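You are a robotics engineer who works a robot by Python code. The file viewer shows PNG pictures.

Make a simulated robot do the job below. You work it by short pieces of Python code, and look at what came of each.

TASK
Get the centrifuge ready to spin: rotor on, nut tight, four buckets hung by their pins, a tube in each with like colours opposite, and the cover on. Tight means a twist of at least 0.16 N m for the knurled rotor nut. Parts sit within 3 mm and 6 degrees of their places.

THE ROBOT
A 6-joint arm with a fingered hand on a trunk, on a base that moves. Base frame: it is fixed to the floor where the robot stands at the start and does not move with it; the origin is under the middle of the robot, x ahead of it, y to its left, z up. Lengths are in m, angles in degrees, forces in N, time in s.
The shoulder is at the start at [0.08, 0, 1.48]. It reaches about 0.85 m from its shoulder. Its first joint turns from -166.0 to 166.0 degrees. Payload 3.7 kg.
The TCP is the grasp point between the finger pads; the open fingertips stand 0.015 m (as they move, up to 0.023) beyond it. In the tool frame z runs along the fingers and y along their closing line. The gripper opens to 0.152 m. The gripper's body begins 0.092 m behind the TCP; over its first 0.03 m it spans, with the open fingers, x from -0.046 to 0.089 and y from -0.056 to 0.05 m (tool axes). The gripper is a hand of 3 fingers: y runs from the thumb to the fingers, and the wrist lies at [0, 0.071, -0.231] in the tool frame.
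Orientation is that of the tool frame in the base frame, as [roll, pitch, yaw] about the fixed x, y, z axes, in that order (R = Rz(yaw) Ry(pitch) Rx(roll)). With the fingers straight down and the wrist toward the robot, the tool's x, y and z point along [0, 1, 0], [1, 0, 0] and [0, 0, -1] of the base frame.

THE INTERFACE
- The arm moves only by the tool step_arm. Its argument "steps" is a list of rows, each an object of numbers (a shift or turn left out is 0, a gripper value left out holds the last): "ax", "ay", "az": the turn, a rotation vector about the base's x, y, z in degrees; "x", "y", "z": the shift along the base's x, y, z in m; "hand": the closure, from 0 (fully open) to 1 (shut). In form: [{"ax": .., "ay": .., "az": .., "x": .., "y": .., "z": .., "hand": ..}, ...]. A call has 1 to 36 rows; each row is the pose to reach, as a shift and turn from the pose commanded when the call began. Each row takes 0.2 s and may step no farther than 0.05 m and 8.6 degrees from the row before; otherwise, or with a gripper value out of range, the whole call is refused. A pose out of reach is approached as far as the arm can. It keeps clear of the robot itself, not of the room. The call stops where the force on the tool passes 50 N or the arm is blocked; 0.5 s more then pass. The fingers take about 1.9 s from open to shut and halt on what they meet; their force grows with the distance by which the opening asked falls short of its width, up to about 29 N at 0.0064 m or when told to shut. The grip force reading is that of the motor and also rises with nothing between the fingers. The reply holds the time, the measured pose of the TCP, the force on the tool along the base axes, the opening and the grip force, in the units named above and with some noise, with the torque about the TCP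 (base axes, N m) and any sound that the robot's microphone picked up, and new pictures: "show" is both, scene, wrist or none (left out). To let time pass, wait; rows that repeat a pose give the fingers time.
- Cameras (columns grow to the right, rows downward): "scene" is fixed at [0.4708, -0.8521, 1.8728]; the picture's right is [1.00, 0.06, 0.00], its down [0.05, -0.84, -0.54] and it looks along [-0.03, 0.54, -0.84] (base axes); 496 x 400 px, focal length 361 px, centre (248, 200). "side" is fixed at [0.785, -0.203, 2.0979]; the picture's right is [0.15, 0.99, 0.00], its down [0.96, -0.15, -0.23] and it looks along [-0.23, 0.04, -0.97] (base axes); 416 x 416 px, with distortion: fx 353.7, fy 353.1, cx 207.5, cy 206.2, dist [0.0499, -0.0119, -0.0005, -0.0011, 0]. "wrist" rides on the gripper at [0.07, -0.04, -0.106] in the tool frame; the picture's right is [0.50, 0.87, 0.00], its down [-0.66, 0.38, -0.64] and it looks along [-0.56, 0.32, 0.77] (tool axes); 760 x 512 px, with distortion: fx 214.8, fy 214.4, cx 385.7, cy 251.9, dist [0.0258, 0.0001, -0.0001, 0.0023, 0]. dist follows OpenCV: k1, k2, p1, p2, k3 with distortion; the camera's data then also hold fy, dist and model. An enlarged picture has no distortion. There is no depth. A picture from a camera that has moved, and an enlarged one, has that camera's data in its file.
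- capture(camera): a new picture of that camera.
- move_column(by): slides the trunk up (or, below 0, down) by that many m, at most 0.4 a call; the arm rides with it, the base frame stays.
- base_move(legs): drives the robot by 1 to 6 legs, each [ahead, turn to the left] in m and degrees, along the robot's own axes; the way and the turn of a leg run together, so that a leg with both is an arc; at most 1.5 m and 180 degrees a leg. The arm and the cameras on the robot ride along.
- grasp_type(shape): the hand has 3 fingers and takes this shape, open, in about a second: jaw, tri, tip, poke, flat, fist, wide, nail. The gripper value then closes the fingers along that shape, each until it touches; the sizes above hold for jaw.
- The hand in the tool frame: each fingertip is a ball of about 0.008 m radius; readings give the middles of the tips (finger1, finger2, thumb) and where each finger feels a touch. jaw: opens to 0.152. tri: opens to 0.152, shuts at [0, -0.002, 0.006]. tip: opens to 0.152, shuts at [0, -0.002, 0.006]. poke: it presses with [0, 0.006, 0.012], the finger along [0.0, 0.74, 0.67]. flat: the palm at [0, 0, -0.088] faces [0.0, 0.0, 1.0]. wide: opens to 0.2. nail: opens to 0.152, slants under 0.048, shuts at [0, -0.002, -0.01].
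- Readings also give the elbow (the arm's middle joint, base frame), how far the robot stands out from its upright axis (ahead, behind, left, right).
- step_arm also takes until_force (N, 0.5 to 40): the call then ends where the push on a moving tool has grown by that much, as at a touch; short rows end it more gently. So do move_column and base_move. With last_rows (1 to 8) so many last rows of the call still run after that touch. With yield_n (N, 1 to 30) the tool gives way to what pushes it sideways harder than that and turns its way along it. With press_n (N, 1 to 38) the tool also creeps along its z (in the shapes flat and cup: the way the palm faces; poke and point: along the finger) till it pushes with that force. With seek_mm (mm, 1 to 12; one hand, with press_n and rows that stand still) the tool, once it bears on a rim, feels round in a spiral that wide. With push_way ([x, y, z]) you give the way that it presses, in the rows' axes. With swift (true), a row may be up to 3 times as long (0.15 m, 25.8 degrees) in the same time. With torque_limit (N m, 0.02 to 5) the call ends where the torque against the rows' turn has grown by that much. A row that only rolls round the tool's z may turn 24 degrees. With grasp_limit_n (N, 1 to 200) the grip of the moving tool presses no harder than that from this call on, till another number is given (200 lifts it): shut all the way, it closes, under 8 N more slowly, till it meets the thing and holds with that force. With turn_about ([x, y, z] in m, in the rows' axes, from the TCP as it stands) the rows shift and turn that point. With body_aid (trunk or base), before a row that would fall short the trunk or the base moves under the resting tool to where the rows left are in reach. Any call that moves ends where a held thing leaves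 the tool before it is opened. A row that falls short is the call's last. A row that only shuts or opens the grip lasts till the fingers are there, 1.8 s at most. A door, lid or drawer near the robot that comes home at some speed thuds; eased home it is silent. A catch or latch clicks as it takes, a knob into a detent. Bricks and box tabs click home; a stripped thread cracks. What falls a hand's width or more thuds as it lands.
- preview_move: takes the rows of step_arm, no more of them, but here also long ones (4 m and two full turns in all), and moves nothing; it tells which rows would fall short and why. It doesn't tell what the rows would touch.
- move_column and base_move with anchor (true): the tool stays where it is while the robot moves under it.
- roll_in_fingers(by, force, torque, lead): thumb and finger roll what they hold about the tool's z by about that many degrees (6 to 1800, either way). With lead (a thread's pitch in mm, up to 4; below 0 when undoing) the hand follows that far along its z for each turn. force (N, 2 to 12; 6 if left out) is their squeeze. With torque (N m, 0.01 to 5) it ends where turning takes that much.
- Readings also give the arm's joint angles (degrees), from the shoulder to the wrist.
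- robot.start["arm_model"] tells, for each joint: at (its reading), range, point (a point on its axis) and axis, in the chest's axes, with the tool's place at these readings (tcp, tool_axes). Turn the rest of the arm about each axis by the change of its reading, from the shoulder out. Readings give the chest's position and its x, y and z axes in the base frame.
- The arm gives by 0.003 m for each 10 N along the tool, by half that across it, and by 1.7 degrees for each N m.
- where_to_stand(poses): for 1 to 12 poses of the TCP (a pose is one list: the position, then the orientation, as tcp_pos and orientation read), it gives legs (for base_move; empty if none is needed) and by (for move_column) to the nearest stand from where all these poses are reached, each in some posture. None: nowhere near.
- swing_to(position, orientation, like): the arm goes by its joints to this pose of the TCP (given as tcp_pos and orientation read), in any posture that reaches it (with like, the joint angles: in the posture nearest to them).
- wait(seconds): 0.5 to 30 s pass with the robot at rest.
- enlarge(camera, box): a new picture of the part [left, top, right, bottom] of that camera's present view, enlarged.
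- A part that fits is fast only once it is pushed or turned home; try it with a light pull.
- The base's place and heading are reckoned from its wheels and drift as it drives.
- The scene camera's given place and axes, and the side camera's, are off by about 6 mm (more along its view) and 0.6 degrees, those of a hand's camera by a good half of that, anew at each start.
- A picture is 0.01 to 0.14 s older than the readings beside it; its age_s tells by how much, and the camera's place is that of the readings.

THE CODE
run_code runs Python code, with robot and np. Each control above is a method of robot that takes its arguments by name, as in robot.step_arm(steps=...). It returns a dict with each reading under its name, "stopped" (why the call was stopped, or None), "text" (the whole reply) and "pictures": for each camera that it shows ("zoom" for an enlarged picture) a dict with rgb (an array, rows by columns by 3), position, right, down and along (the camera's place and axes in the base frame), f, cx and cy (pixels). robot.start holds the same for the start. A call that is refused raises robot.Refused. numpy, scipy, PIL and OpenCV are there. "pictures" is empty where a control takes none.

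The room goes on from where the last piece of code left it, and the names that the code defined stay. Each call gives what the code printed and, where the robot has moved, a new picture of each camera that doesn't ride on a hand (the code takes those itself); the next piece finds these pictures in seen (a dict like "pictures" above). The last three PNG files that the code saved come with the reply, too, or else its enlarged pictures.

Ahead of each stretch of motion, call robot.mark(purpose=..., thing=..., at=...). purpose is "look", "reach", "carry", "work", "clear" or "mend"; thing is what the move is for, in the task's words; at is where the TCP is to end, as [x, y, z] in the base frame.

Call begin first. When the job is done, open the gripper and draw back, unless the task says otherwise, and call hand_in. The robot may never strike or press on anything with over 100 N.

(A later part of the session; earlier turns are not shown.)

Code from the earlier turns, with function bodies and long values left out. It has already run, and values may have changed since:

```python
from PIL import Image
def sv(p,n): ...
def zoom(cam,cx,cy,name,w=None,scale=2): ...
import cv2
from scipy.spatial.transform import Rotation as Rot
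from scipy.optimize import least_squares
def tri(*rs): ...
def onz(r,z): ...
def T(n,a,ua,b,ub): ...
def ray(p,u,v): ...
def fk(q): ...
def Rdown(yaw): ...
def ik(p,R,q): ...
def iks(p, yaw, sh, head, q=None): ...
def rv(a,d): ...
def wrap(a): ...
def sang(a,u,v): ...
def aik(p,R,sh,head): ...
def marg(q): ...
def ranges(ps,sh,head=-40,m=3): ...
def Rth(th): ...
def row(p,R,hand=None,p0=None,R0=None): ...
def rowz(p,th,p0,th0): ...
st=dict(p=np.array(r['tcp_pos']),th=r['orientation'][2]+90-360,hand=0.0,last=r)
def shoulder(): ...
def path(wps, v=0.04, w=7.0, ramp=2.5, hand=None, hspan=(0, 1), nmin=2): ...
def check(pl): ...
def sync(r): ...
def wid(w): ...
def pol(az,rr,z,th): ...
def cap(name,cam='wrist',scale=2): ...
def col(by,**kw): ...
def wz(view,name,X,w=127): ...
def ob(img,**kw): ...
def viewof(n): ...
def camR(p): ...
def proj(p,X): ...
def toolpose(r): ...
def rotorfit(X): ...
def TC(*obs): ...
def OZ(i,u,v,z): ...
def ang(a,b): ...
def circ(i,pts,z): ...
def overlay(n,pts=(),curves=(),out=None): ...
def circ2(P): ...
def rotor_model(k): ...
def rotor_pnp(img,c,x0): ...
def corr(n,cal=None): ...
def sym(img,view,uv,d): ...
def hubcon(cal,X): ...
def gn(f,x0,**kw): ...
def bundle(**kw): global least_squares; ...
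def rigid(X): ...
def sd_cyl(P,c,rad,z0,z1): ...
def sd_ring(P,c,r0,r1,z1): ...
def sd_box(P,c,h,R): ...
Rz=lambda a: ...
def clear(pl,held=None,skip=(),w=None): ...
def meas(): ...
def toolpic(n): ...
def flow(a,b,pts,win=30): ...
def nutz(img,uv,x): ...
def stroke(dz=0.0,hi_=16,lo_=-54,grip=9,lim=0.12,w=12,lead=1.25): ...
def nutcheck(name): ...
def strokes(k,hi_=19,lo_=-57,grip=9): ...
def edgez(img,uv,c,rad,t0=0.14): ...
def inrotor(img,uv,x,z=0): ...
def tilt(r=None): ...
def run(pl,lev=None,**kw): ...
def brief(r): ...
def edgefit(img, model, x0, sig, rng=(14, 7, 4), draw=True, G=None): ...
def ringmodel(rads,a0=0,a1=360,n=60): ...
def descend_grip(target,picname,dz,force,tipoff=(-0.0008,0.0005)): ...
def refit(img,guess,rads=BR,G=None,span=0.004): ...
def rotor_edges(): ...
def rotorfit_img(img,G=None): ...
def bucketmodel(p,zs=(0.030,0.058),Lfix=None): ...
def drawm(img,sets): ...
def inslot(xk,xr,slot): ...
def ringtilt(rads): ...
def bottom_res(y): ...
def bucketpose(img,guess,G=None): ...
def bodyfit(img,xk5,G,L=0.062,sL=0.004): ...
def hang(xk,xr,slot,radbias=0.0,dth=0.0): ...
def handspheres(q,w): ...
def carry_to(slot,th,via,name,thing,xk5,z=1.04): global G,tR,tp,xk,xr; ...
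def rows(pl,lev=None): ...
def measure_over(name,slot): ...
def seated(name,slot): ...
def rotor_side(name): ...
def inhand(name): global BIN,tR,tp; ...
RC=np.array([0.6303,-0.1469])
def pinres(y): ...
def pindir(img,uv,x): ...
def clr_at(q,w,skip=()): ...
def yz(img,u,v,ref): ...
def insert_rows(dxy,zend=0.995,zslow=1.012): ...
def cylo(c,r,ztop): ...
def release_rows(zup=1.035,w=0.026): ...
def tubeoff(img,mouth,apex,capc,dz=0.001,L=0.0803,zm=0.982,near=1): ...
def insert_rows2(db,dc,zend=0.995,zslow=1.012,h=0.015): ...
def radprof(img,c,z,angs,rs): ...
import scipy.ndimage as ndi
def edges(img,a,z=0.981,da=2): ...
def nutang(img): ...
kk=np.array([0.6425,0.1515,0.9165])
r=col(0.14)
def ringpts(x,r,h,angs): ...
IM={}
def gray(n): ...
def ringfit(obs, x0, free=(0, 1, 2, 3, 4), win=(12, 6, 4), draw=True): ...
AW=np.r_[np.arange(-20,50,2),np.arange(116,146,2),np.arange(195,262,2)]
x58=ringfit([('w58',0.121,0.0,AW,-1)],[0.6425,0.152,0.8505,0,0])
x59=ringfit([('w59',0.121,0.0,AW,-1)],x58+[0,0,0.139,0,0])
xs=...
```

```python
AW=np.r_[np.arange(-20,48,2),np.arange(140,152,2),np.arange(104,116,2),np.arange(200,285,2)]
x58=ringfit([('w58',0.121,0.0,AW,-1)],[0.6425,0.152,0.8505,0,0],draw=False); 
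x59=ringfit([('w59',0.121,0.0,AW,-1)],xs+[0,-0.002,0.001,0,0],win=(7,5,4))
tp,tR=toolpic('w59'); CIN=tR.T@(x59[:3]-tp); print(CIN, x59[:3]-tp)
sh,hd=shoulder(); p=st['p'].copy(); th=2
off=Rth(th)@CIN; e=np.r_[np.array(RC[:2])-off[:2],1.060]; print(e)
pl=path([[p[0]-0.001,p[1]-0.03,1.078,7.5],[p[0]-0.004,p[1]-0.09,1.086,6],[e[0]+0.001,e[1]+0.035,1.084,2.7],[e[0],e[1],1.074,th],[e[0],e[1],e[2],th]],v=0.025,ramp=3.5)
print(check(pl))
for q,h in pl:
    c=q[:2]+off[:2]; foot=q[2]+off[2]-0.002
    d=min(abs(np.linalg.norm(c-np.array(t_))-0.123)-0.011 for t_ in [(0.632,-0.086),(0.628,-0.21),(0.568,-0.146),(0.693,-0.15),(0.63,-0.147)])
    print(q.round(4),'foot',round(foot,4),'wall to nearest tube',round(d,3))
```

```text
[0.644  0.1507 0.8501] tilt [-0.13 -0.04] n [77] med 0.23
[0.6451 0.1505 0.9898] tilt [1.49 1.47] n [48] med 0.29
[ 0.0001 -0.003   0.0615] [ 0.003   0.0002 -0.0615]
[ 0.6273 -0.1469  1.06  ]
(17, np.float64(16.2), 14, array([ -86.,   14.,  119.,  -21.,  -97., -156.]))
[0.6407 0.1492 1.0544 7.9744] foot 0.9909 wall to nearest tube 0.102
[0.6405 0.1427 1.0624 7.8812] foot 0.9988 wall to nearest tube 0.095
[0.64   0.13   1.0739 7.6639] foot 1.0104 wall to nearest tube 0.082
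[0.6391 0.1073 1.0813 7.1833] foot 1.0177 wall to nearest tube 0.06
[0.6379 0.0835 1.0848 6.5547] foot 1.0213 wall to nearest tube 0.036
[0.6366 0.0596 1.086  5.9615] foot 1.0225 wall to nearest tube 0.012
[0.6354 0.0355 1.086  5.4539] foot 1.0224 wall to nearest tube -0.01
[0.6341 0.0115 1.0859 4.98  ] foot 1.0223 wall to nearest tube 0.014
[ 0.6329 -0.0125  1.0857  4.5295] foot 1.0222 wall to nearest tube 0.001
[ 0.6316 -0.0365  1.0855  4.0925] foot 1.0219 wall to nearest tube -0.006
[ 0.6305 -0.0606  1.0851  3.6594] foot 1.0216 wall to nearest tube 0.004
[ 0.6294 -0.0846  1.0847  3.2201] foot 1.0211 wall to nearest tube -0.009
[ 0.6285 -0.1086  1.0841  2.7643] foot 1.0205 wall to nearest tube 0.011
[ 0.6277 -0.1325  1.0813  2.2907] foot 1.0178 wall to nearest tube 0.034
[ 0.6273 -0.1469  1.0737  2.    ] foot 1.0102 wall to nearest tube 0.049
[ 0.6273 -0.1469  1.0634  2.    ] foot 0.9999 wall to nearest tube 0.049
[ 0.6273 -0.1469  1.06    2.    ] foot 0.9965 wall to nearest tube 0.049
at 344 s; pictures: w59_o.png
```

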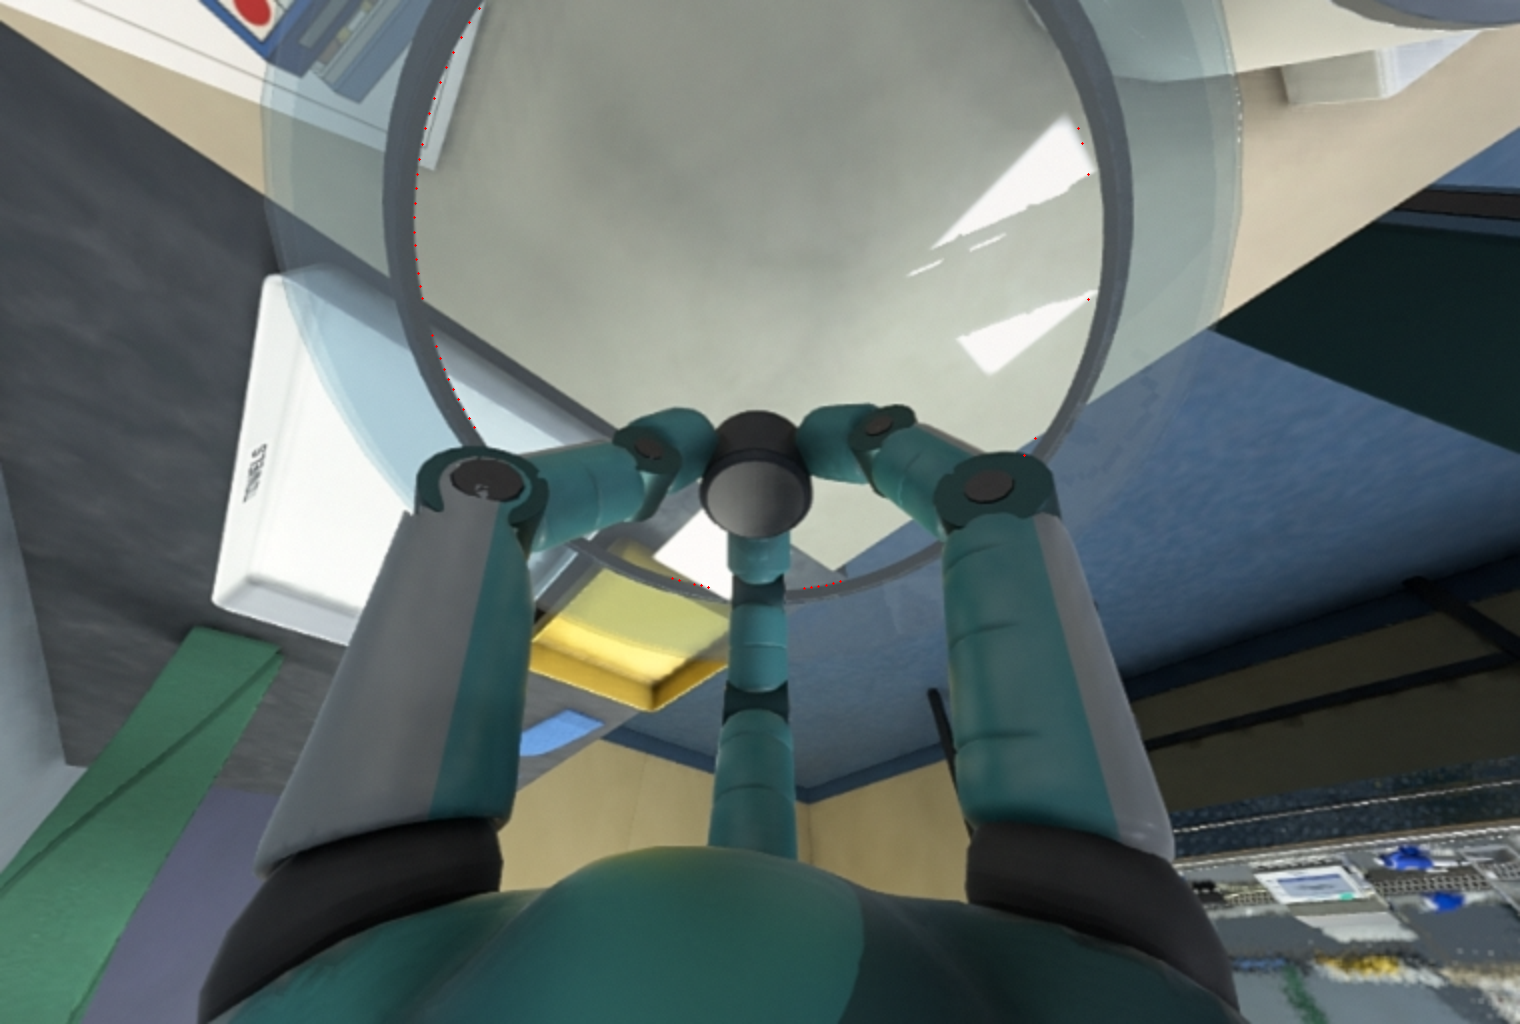

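```python
x59=ringfit([('w59',0.121,0.0,AW,-1)],[0.6432,0.1500,0.9898,0.008,0.004],win=(14,8,5,4))
tp,tR=toolpic('w59'); CIN=tR.T@(x59[:3]-tp); print(CIN, x59[:3]-tp)
```

```text
[0.643  0.1497 0.9917] tilt [0.73 0.38] n [76] med 0.25
[ 0.0006 -0.0008  0.0596] [ 0.001  -0.0006 -0.0596]
at 344 s; pictures: w59_o.png
```

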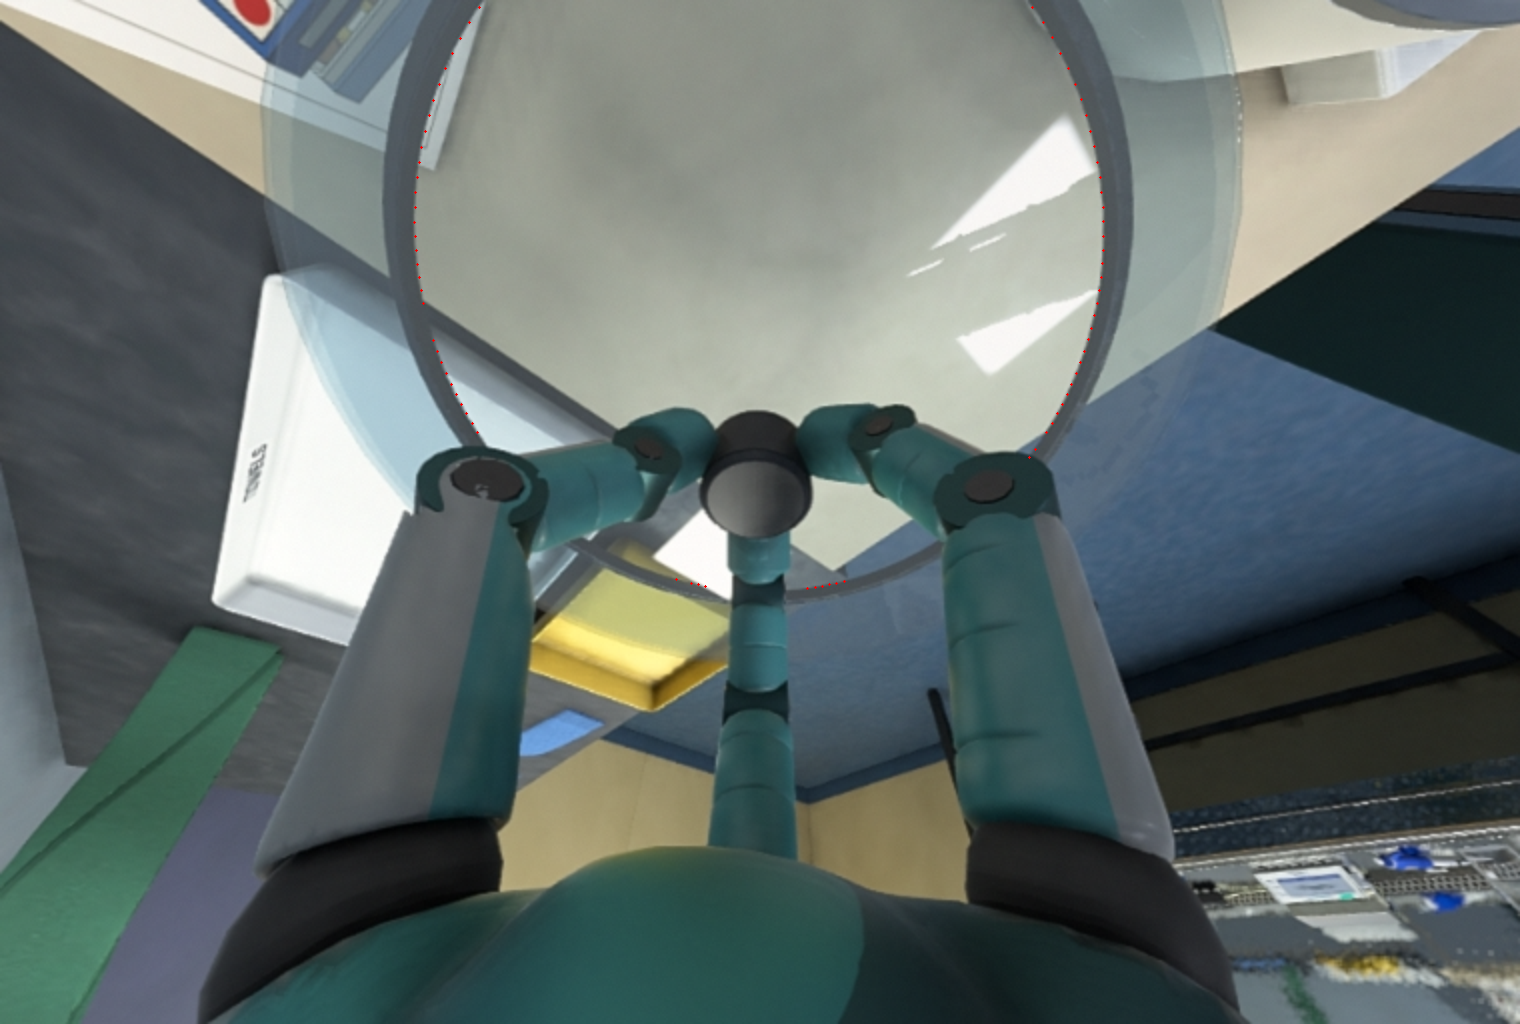

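```python
e=np.r_[np.array(RC[:2])-[0.0013,-0.001],1.056]
pl=path([[p[0]-0.001,p[1]-0.03,1.078,7.5],[p[0]-0.004,p[1]-0.09,1.086,6],[e[0]+0.001,e[1]+0.035,1.084,2.7],[e[0],e[1],1.072,th],[e[0],e[1],e[2],th]],v=0.024,ramp=3.5)
print(check(pl))
r=run(pl,lev=(np.array([-0.7,-0.45,0]),8))
cap('w60')
zoom('scene',*proj(seen['scene'],[0.63,-0.147,0.99])[0],'sc_c60',w=110)
zoom('side',*proj(seen['side'],[0.63,-0.147,0.99])[0],'si_c60',w=100)
```

```text
(18, np.float64(16.6), 15, array([ -86.,   14.,  118.,  -21.,  -96., -155.]))
time_s:348.2 | tcp_pos:[0.629, -0.1452, 1.0553] | orientation:[-179.7, -0.9, -87.6] | contact_force:[0.5, 0.3, -2.5] | torque:[0.01, 0.04, 0.04] | gripper_width:0.0276 | grip_force:22.0 | stopped: None
    {'touch': [[0.0152, 0.0074, 0.0059], [-0.0107, 0.0069, 0.0061], [-0.0006, -0.0176, 0.0064]]}
at 348 s; pictures: scene, side, w60.png, sc_c60.png, si_c60.png
```

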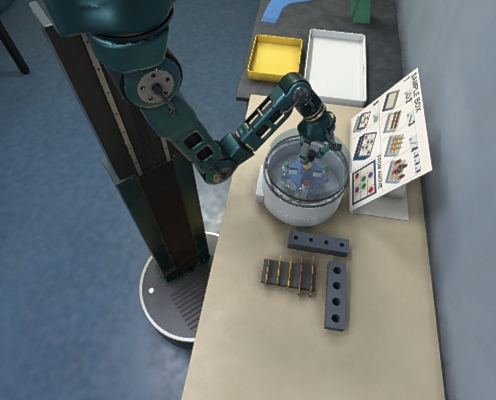

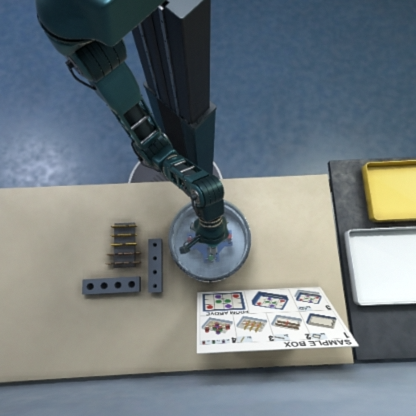

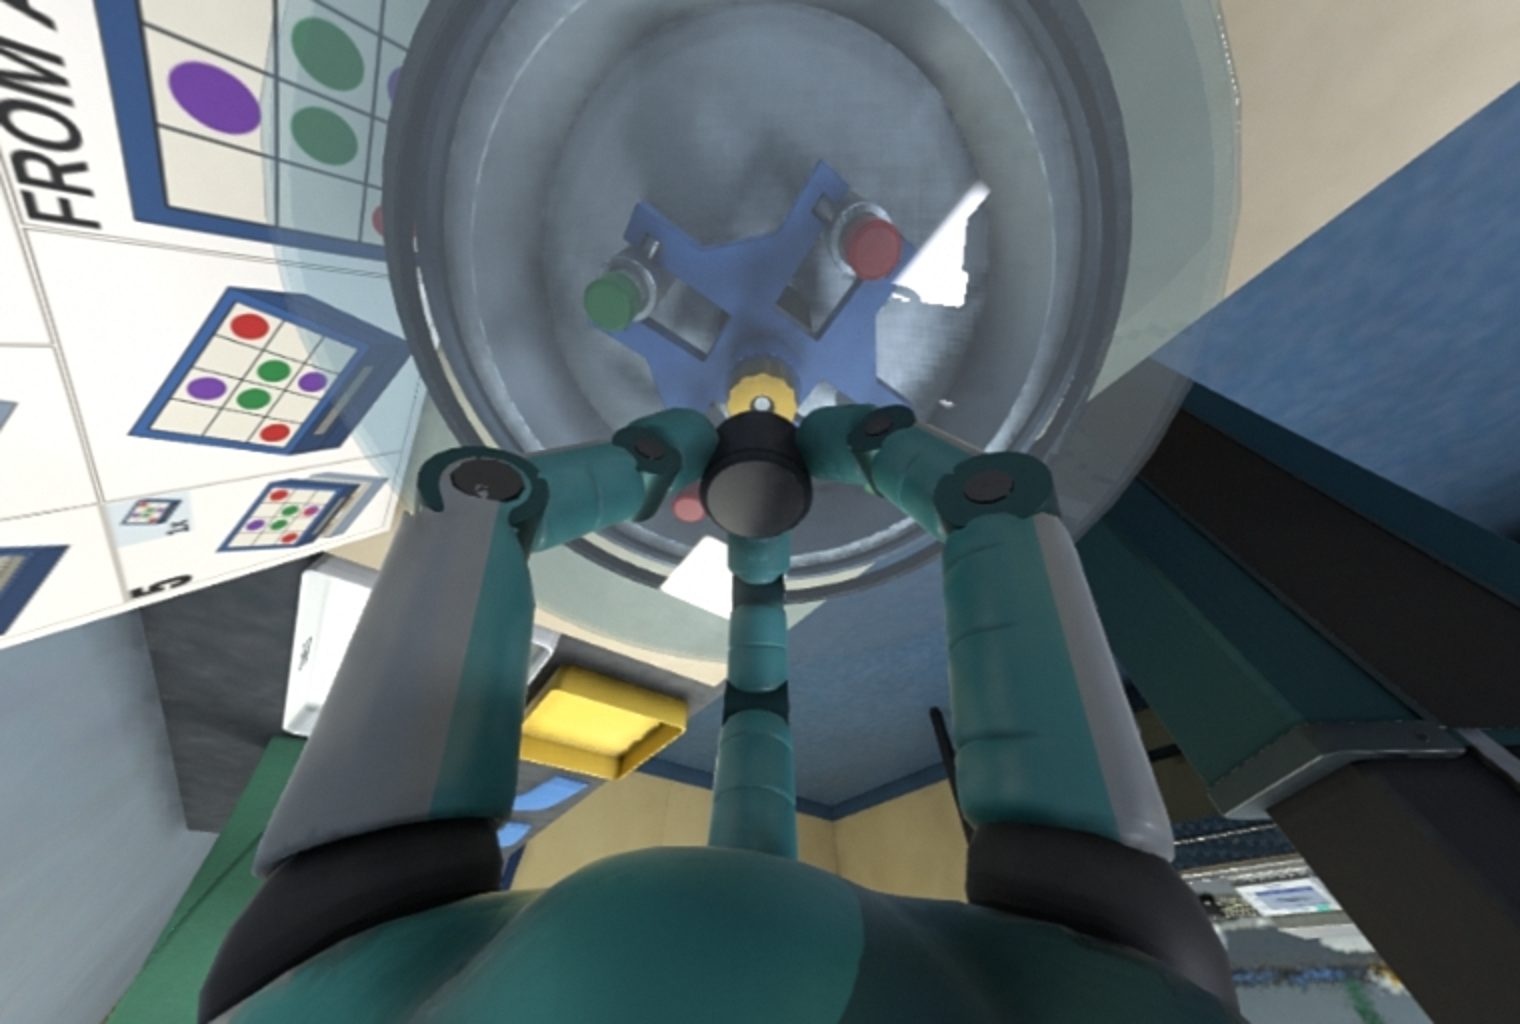

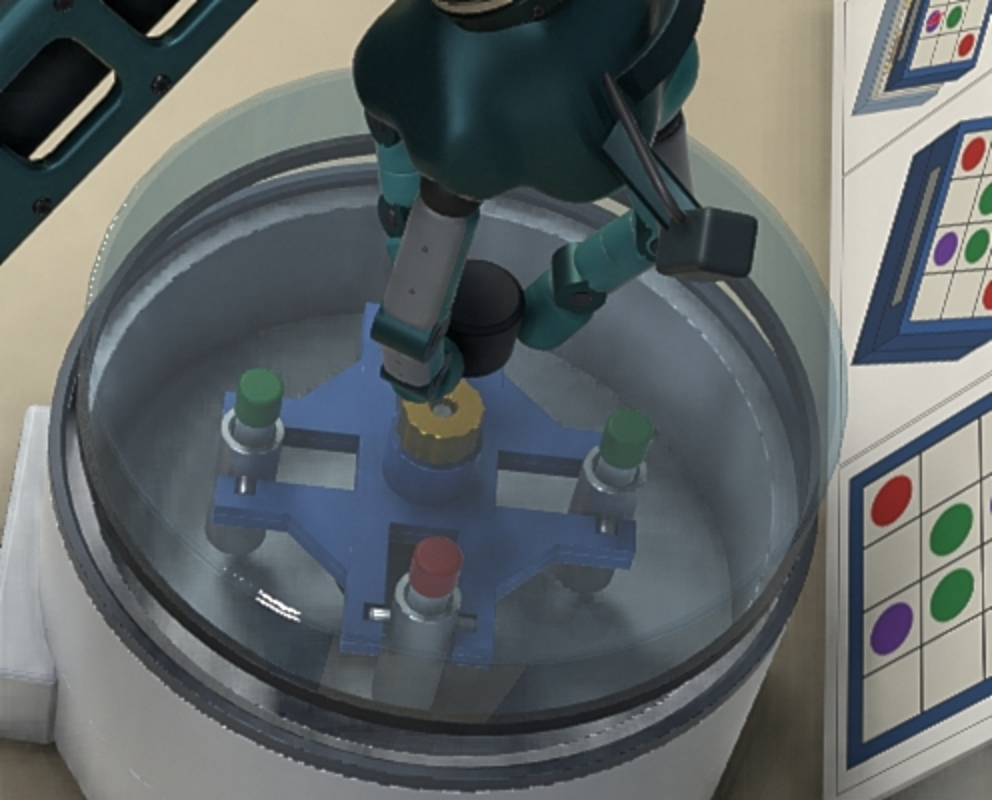

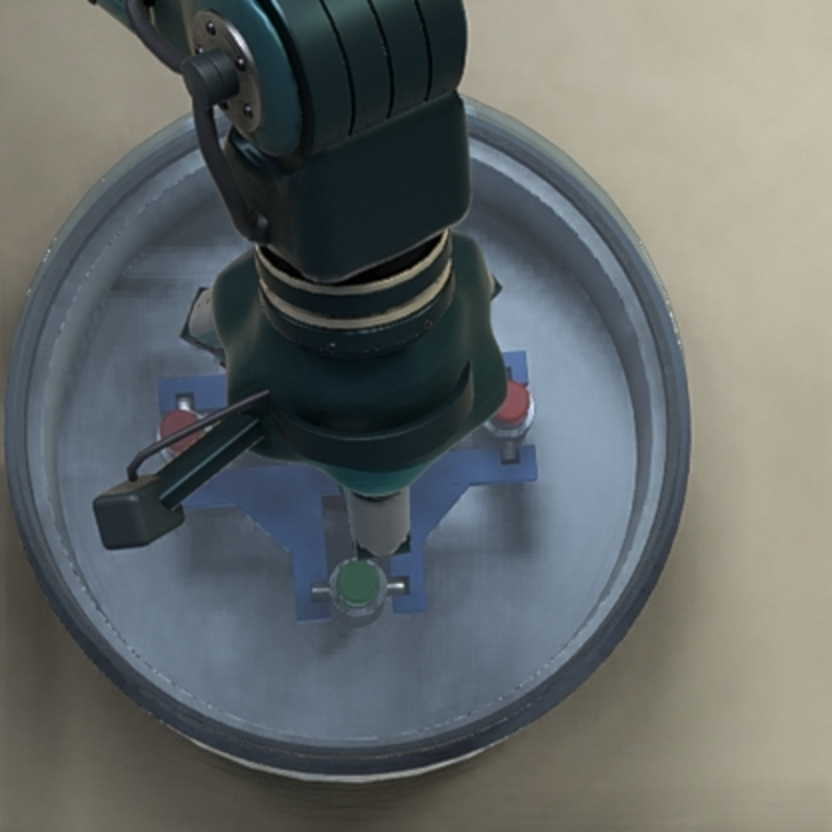

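```python
tp,tR=toolpic('w60'); print(tp,meas(),st['p'])
g0=np.r_[tp+tR@CIN,0,0]
xw=ringfit([('w60',0.121,0.0,AW-6,-1)],g0,win=(4,3,3),draw=True); print('in tool',tR.T@(xw[:3]-tp))
print('nut in wrist pic',OZ('w60',763,404,0.9998),'tubes',OZ('w60',874,252,1.005),OZ('w60',609,304,1.005))
xs=ringfit([('sc_c60',0.1255,0.0,np.arange(200,320,2),1),('sc_c60',0.121,0.0,np.r_[np.arange(30,50,2),np.arange(104,135,2)],-1)],g0,win=(8,5,4))
xb=ringfit([('si_t57',0.1318,0.0,np.r_[np.arange(40,250,2)],1)],np.r_[RC[:2],0.981,0,0],free=(0,1,2))
zoom('side',*proj(seen['side'],[0.63,-0.147+0.07,0.99])[0],'si_c60b',w=69)
```

```text
[ 0.6298 -0.1454  1.0558] [ 0.629  -0.1452  1.0553] [ 0.629  -0.1459  1.056 ]
[ 0.6311 -0.1467  0.9962] tilt [0.01 0.07] n [43] med 0.33
in tool [ 0.0004 -0.001   0.0596]
nut in wrist pic [ 0.6289 -0.1458  0.9998] tubes [ 0.6279 -0.2091  1.005 ] [ 0.6919 -0.1511  1.005 ]
[ 0.6323 -0.1454  0.9933] tilt [0.16 0.05] n [56, 21] med 0.28
[ 0.6196 -0.1434  0.9388] tilt [0. 0.] n [71] med 1.0
at 348 s; pictures: sc_c60_o.png, si_t57_o.png, si_c60b.png
```

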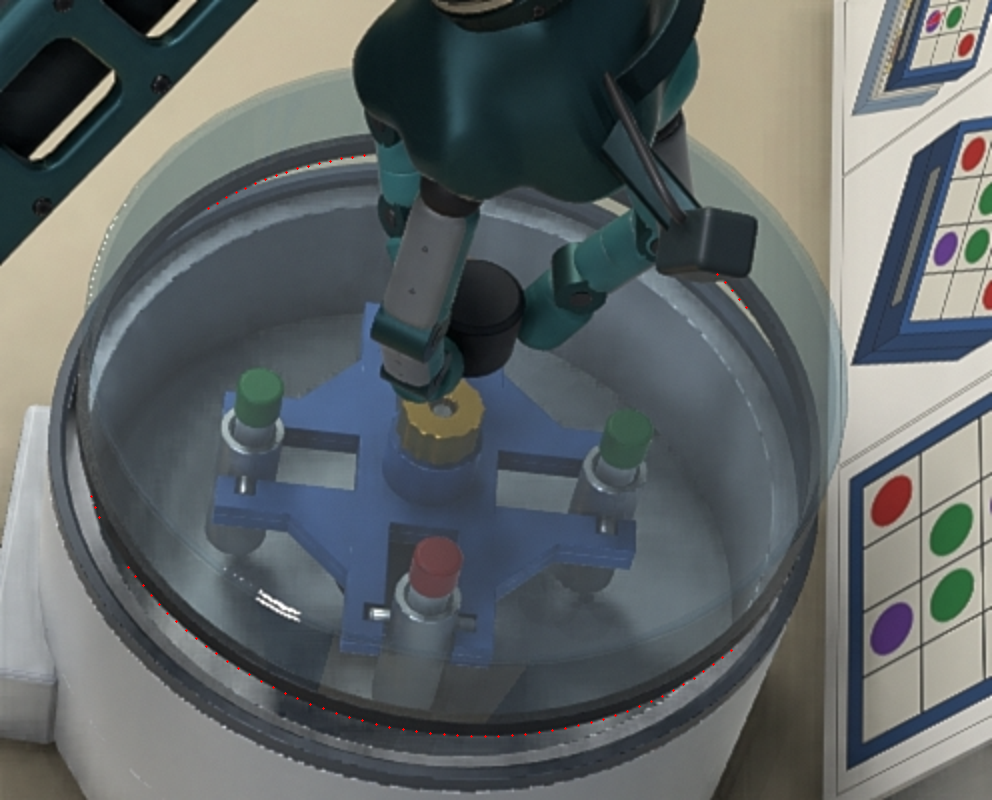

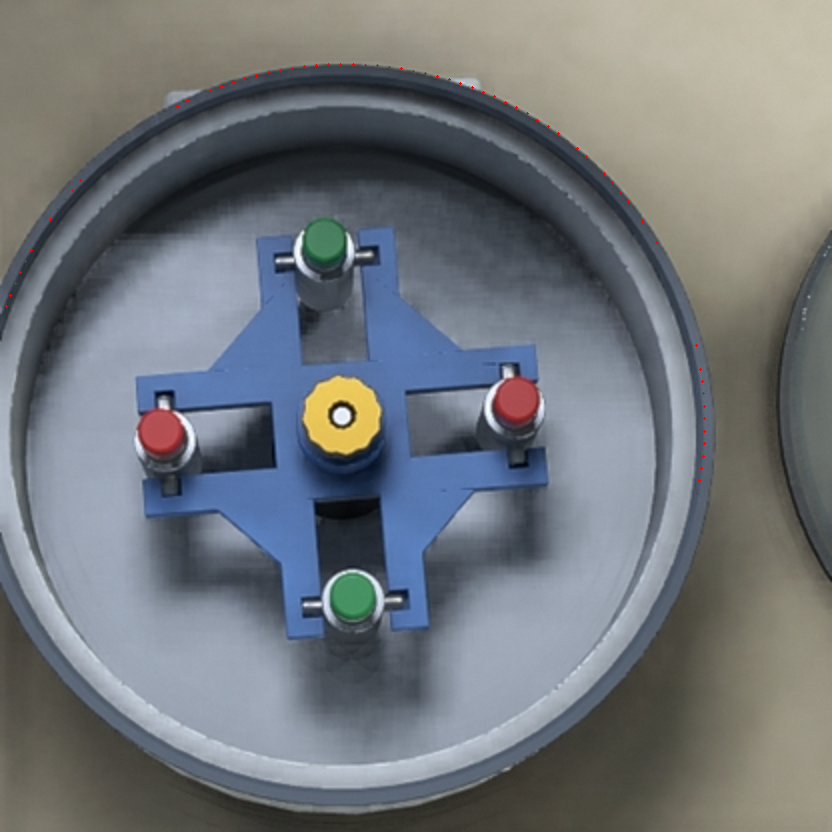

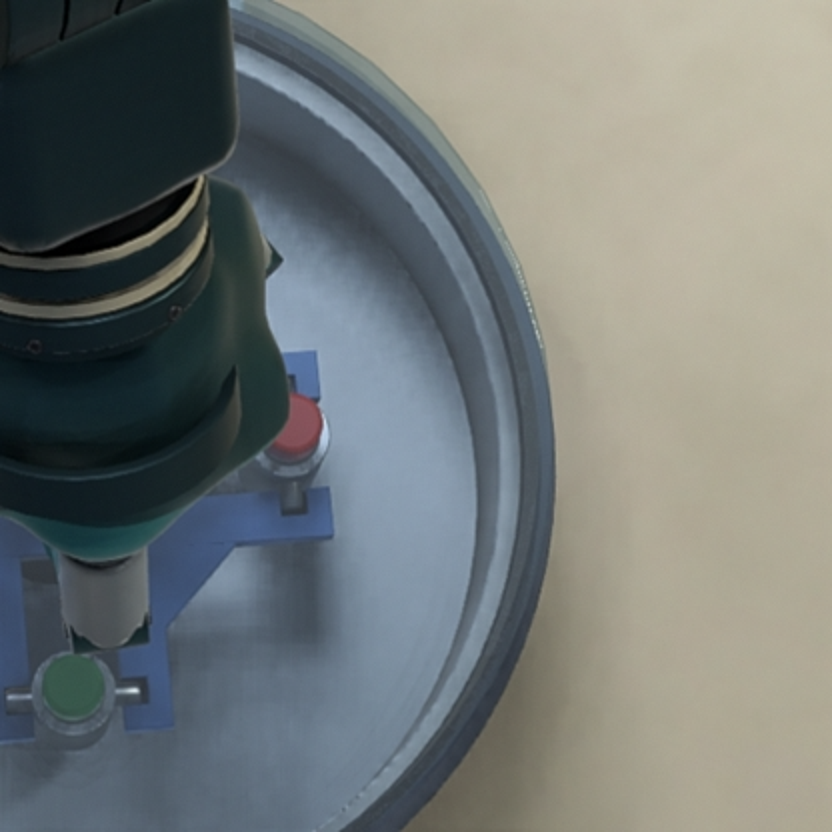

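```python
p=st['p'].copy(); zs=[1.054,1.051,1.0475,1.044,1.041,1.038,1.0355,1.033,1.031,1.029,1.027,1.025,1.023]
pl=[(np.r_[p[:2]+np.array([-0.0017,0.0004])*min(1,(p[2]-z)/0.008),z,st['th']],None) for z in zs]
r=run(pl,until_force=6); print(r['text'])
cap('w61')
zoom('scene',*proj(seen['scene'],[0.63,-0.147,0.98])[0],'sc_c61',w=110)
zoom('side',*proj(seen['side'],[0.63,-0.147,0.99])[0],'si_c61',w=100)
```

```text
time_s:351.2 | tcp_pos:[0.6283, -0.1443, 1.0308] | orientation:[-179.7, -0.9, -87.6] | contact_force:[0.7, -0.3, -1.5] | torque:[-0.01, -0.03, 0.02] | gripper_width:0.0278 | grip_force:22.0 | stopped: stopped in row 12: the force on the tool changed by as much as was asked; the commanded pose now lies on the row's line, as far along as the tool got
    {'touch': [[0.0147, 0.0074, 0.0061], [-0.012, 0.0063, 0.0065], [-0.0006, -0.0172, 0.0048]]}
time_s: 351.2
tcp_pos: [0.6283, -0.1443, 1.0308]
orientation: [-179.7, -0.9, -87.6]
contact_force: [0.7, -0.3, -1.5]
torque: [-0.01, -0.03, 0.02]
gripper_width: 0.0278
grip_force: 22.0
shape: tip
fingertips: [[0.0197, 0.0106, 0.006], [-0.0165, 0.01, 0.0064], [0.0002, -0.0222, 0.0047]]
touch: [[0.0147, 0.0074, 0.0061], [-0.012, 0.0063, 0.0065], [-0.0006, -0.0172, 0.0048]]
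joint angles: [-86.5, 10.8, 0.0, 112.4, -21.9, -88.4, -152.6]
elbow: [0.3647, -0.2876, 1.147]
joints allow a turn about the tool's z of: [50.0, -20.0]
trunk travel left (down, up): [-0.837, 0.003]
robot x, y, heading: [0.2339, -0.2798, -50.2]
stands out: [0.268, 0.268, 0.451, 0.304]
chest position: [0.2337, -0.2826, 1.4765]
chest axes: [[0.6415, -0.7671, -0.0001], [0.7671, 0.6415, -0.0003], [0.0003, 0.0001, 1.0]]
stopped in row 12: the force on the tool changed by as much as was asked; the commanded pose now lies on the row's line, as far along as the tool got
at 351 s; pictures: scene, side, w61.png, sc_c61.png, si_c61.png
```

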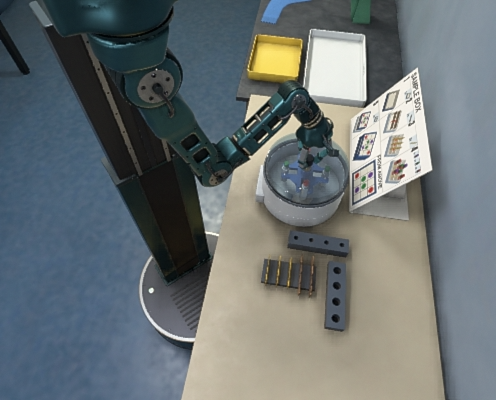

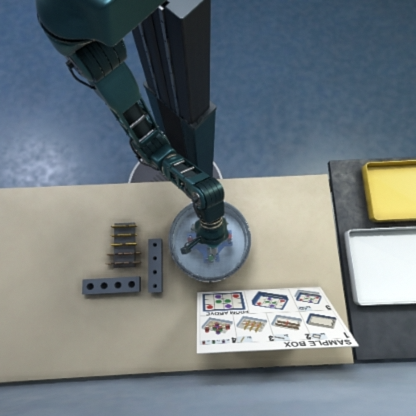

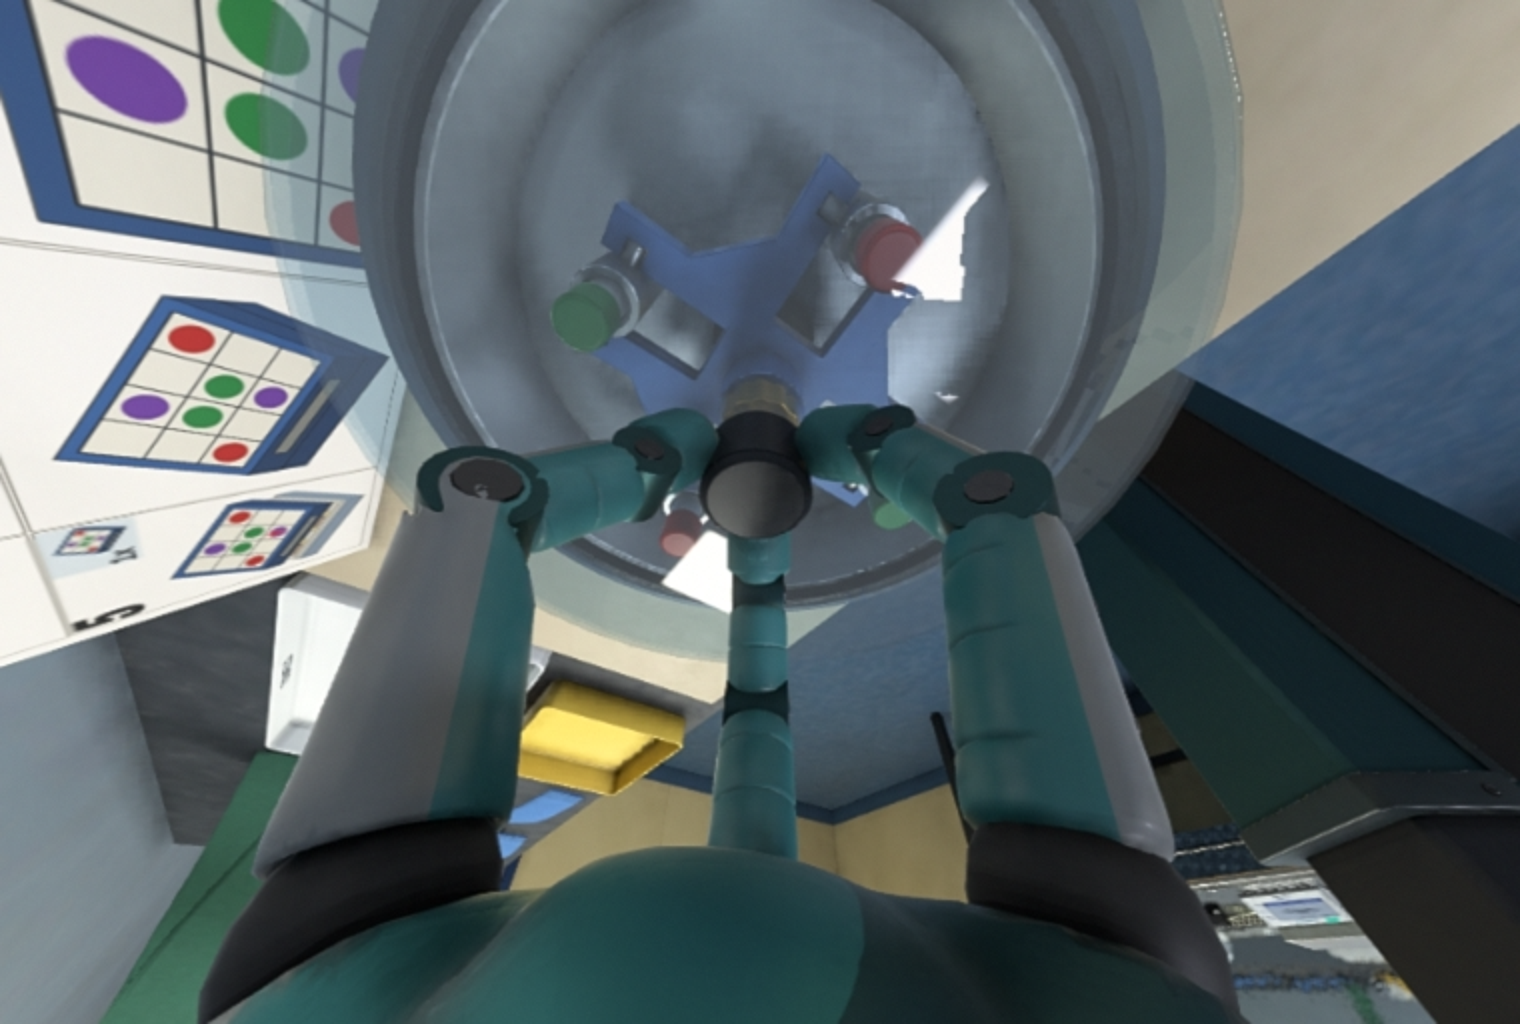

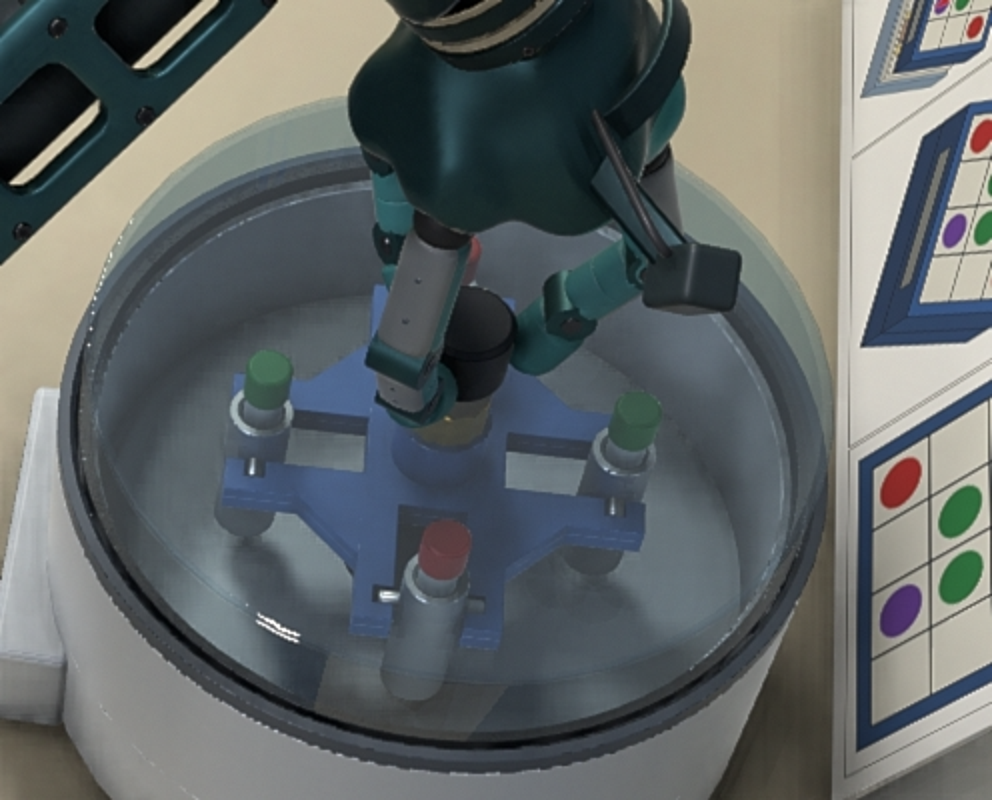

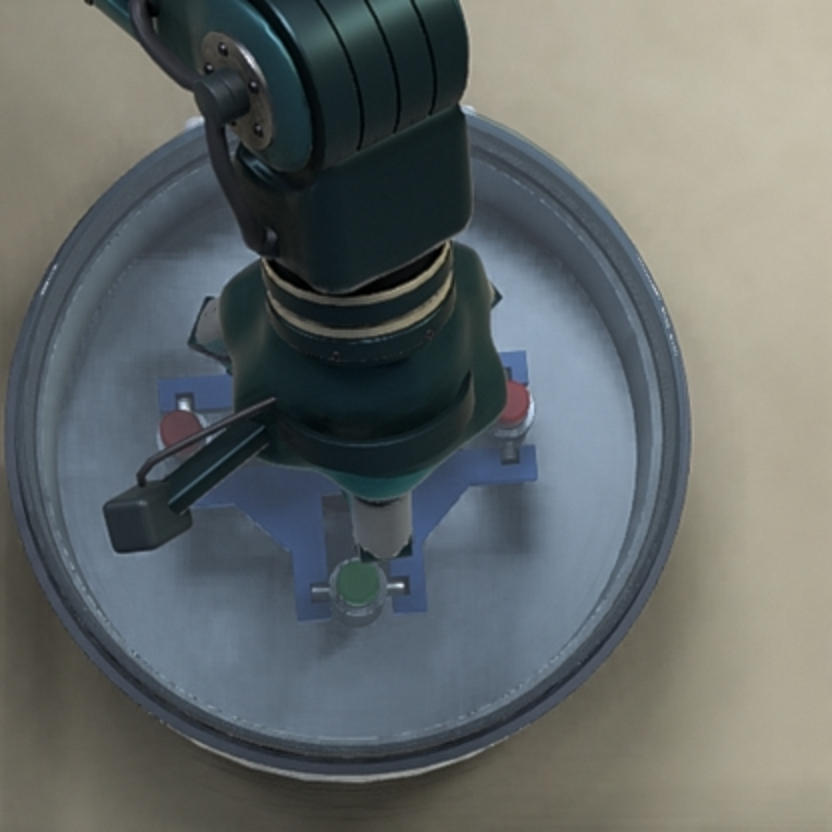

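```python
robot.mark(purpose='work',thing='cover',at=[float(x) for x in st['p']])
q=np.r_[st['p'],st['th']]
r=run([(q,None)]*4,press_n=10); print(r['text'])
cap('w62')
tp,tR=toolpic('w62'); x62=ringfit([('w62',0.121,0.0,AW-6,-1)],np.r_[tp+tR@CIN,0,0],win=(4,3,3),draw=False)
zoom('scene',*proj(seen['scene'],[0.63,-0.147,0.98])[0],'sc_c62',w=110)
```

```text
time_s:352.5 | tcp_pos:[0.6277, -0.1447, 1.0292] | orientation:[-179.3, -0.8, -87.6] | contact_force:[-1.1, -0.9, 8.6] | torque:[-0.02, 0.01, -0.05] | gripper_width:0.0278 | grip_force:21.9 | stopped: None
    {'mean force': [-1.01, 0.31, 5.38], 'touch': [[0.0146, 0.0083, 0.0058], [-0.012, 0.0069, 0.0056], [0.0011, -0.0173, 0.0054]]}
time_s: 352.5
tcp_pos: [0.6277, -0.1447, 1.0292]
orientation: [-179.3, -0.8, -87.6]
contact_force: [-1.1, -0.9, 8.6]
mean force: [-1.01, 0.31, 5.38]
torque: [-0.02, 0.01, -0.05]
gripper_width: 0.0278
grip_force: 21.9
shape: tip
fingertips: [[0.0197, 0.0106, 0.006], [-0.0161, 0.009, 0.0052], [0.0002, -0.0222, 0.0047]]
touch: [[0.0146, 0.0083, 0.0058], [-0.012, 0.0069, 0.0056], [0.0011, -0.0173, 0.0054]]
joint angles: [-86.5, 10.7, 0.0, 112.1, -21.9, -87.9, -152.4]
elbow: [0.3647, -0.2876, 1.147]
joints allow a turn about the tool's z of: [60.0, -20.0]
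trunk travel left (down, up): [-0.837, 0.003]
robot x, y, heading: [0.2339, -0.2798, -50.2]
stands out: [0.268, 0.268, 0.451, 0.304]
chest position: [0.233, -0.2828, 1.4755]
chest axes: [[0.6415, -0.7672, 0.0003], [0.7672, 0.6415, 0.0011], [-0.001, -0.0004, 1.0]]
[ 0.6307 -0.1455  0.9715] tilt [-0.61 -0.33] n [73] med 0.27
at 352 s; pictures: scene, side, w62.png, sc_c62.png
```

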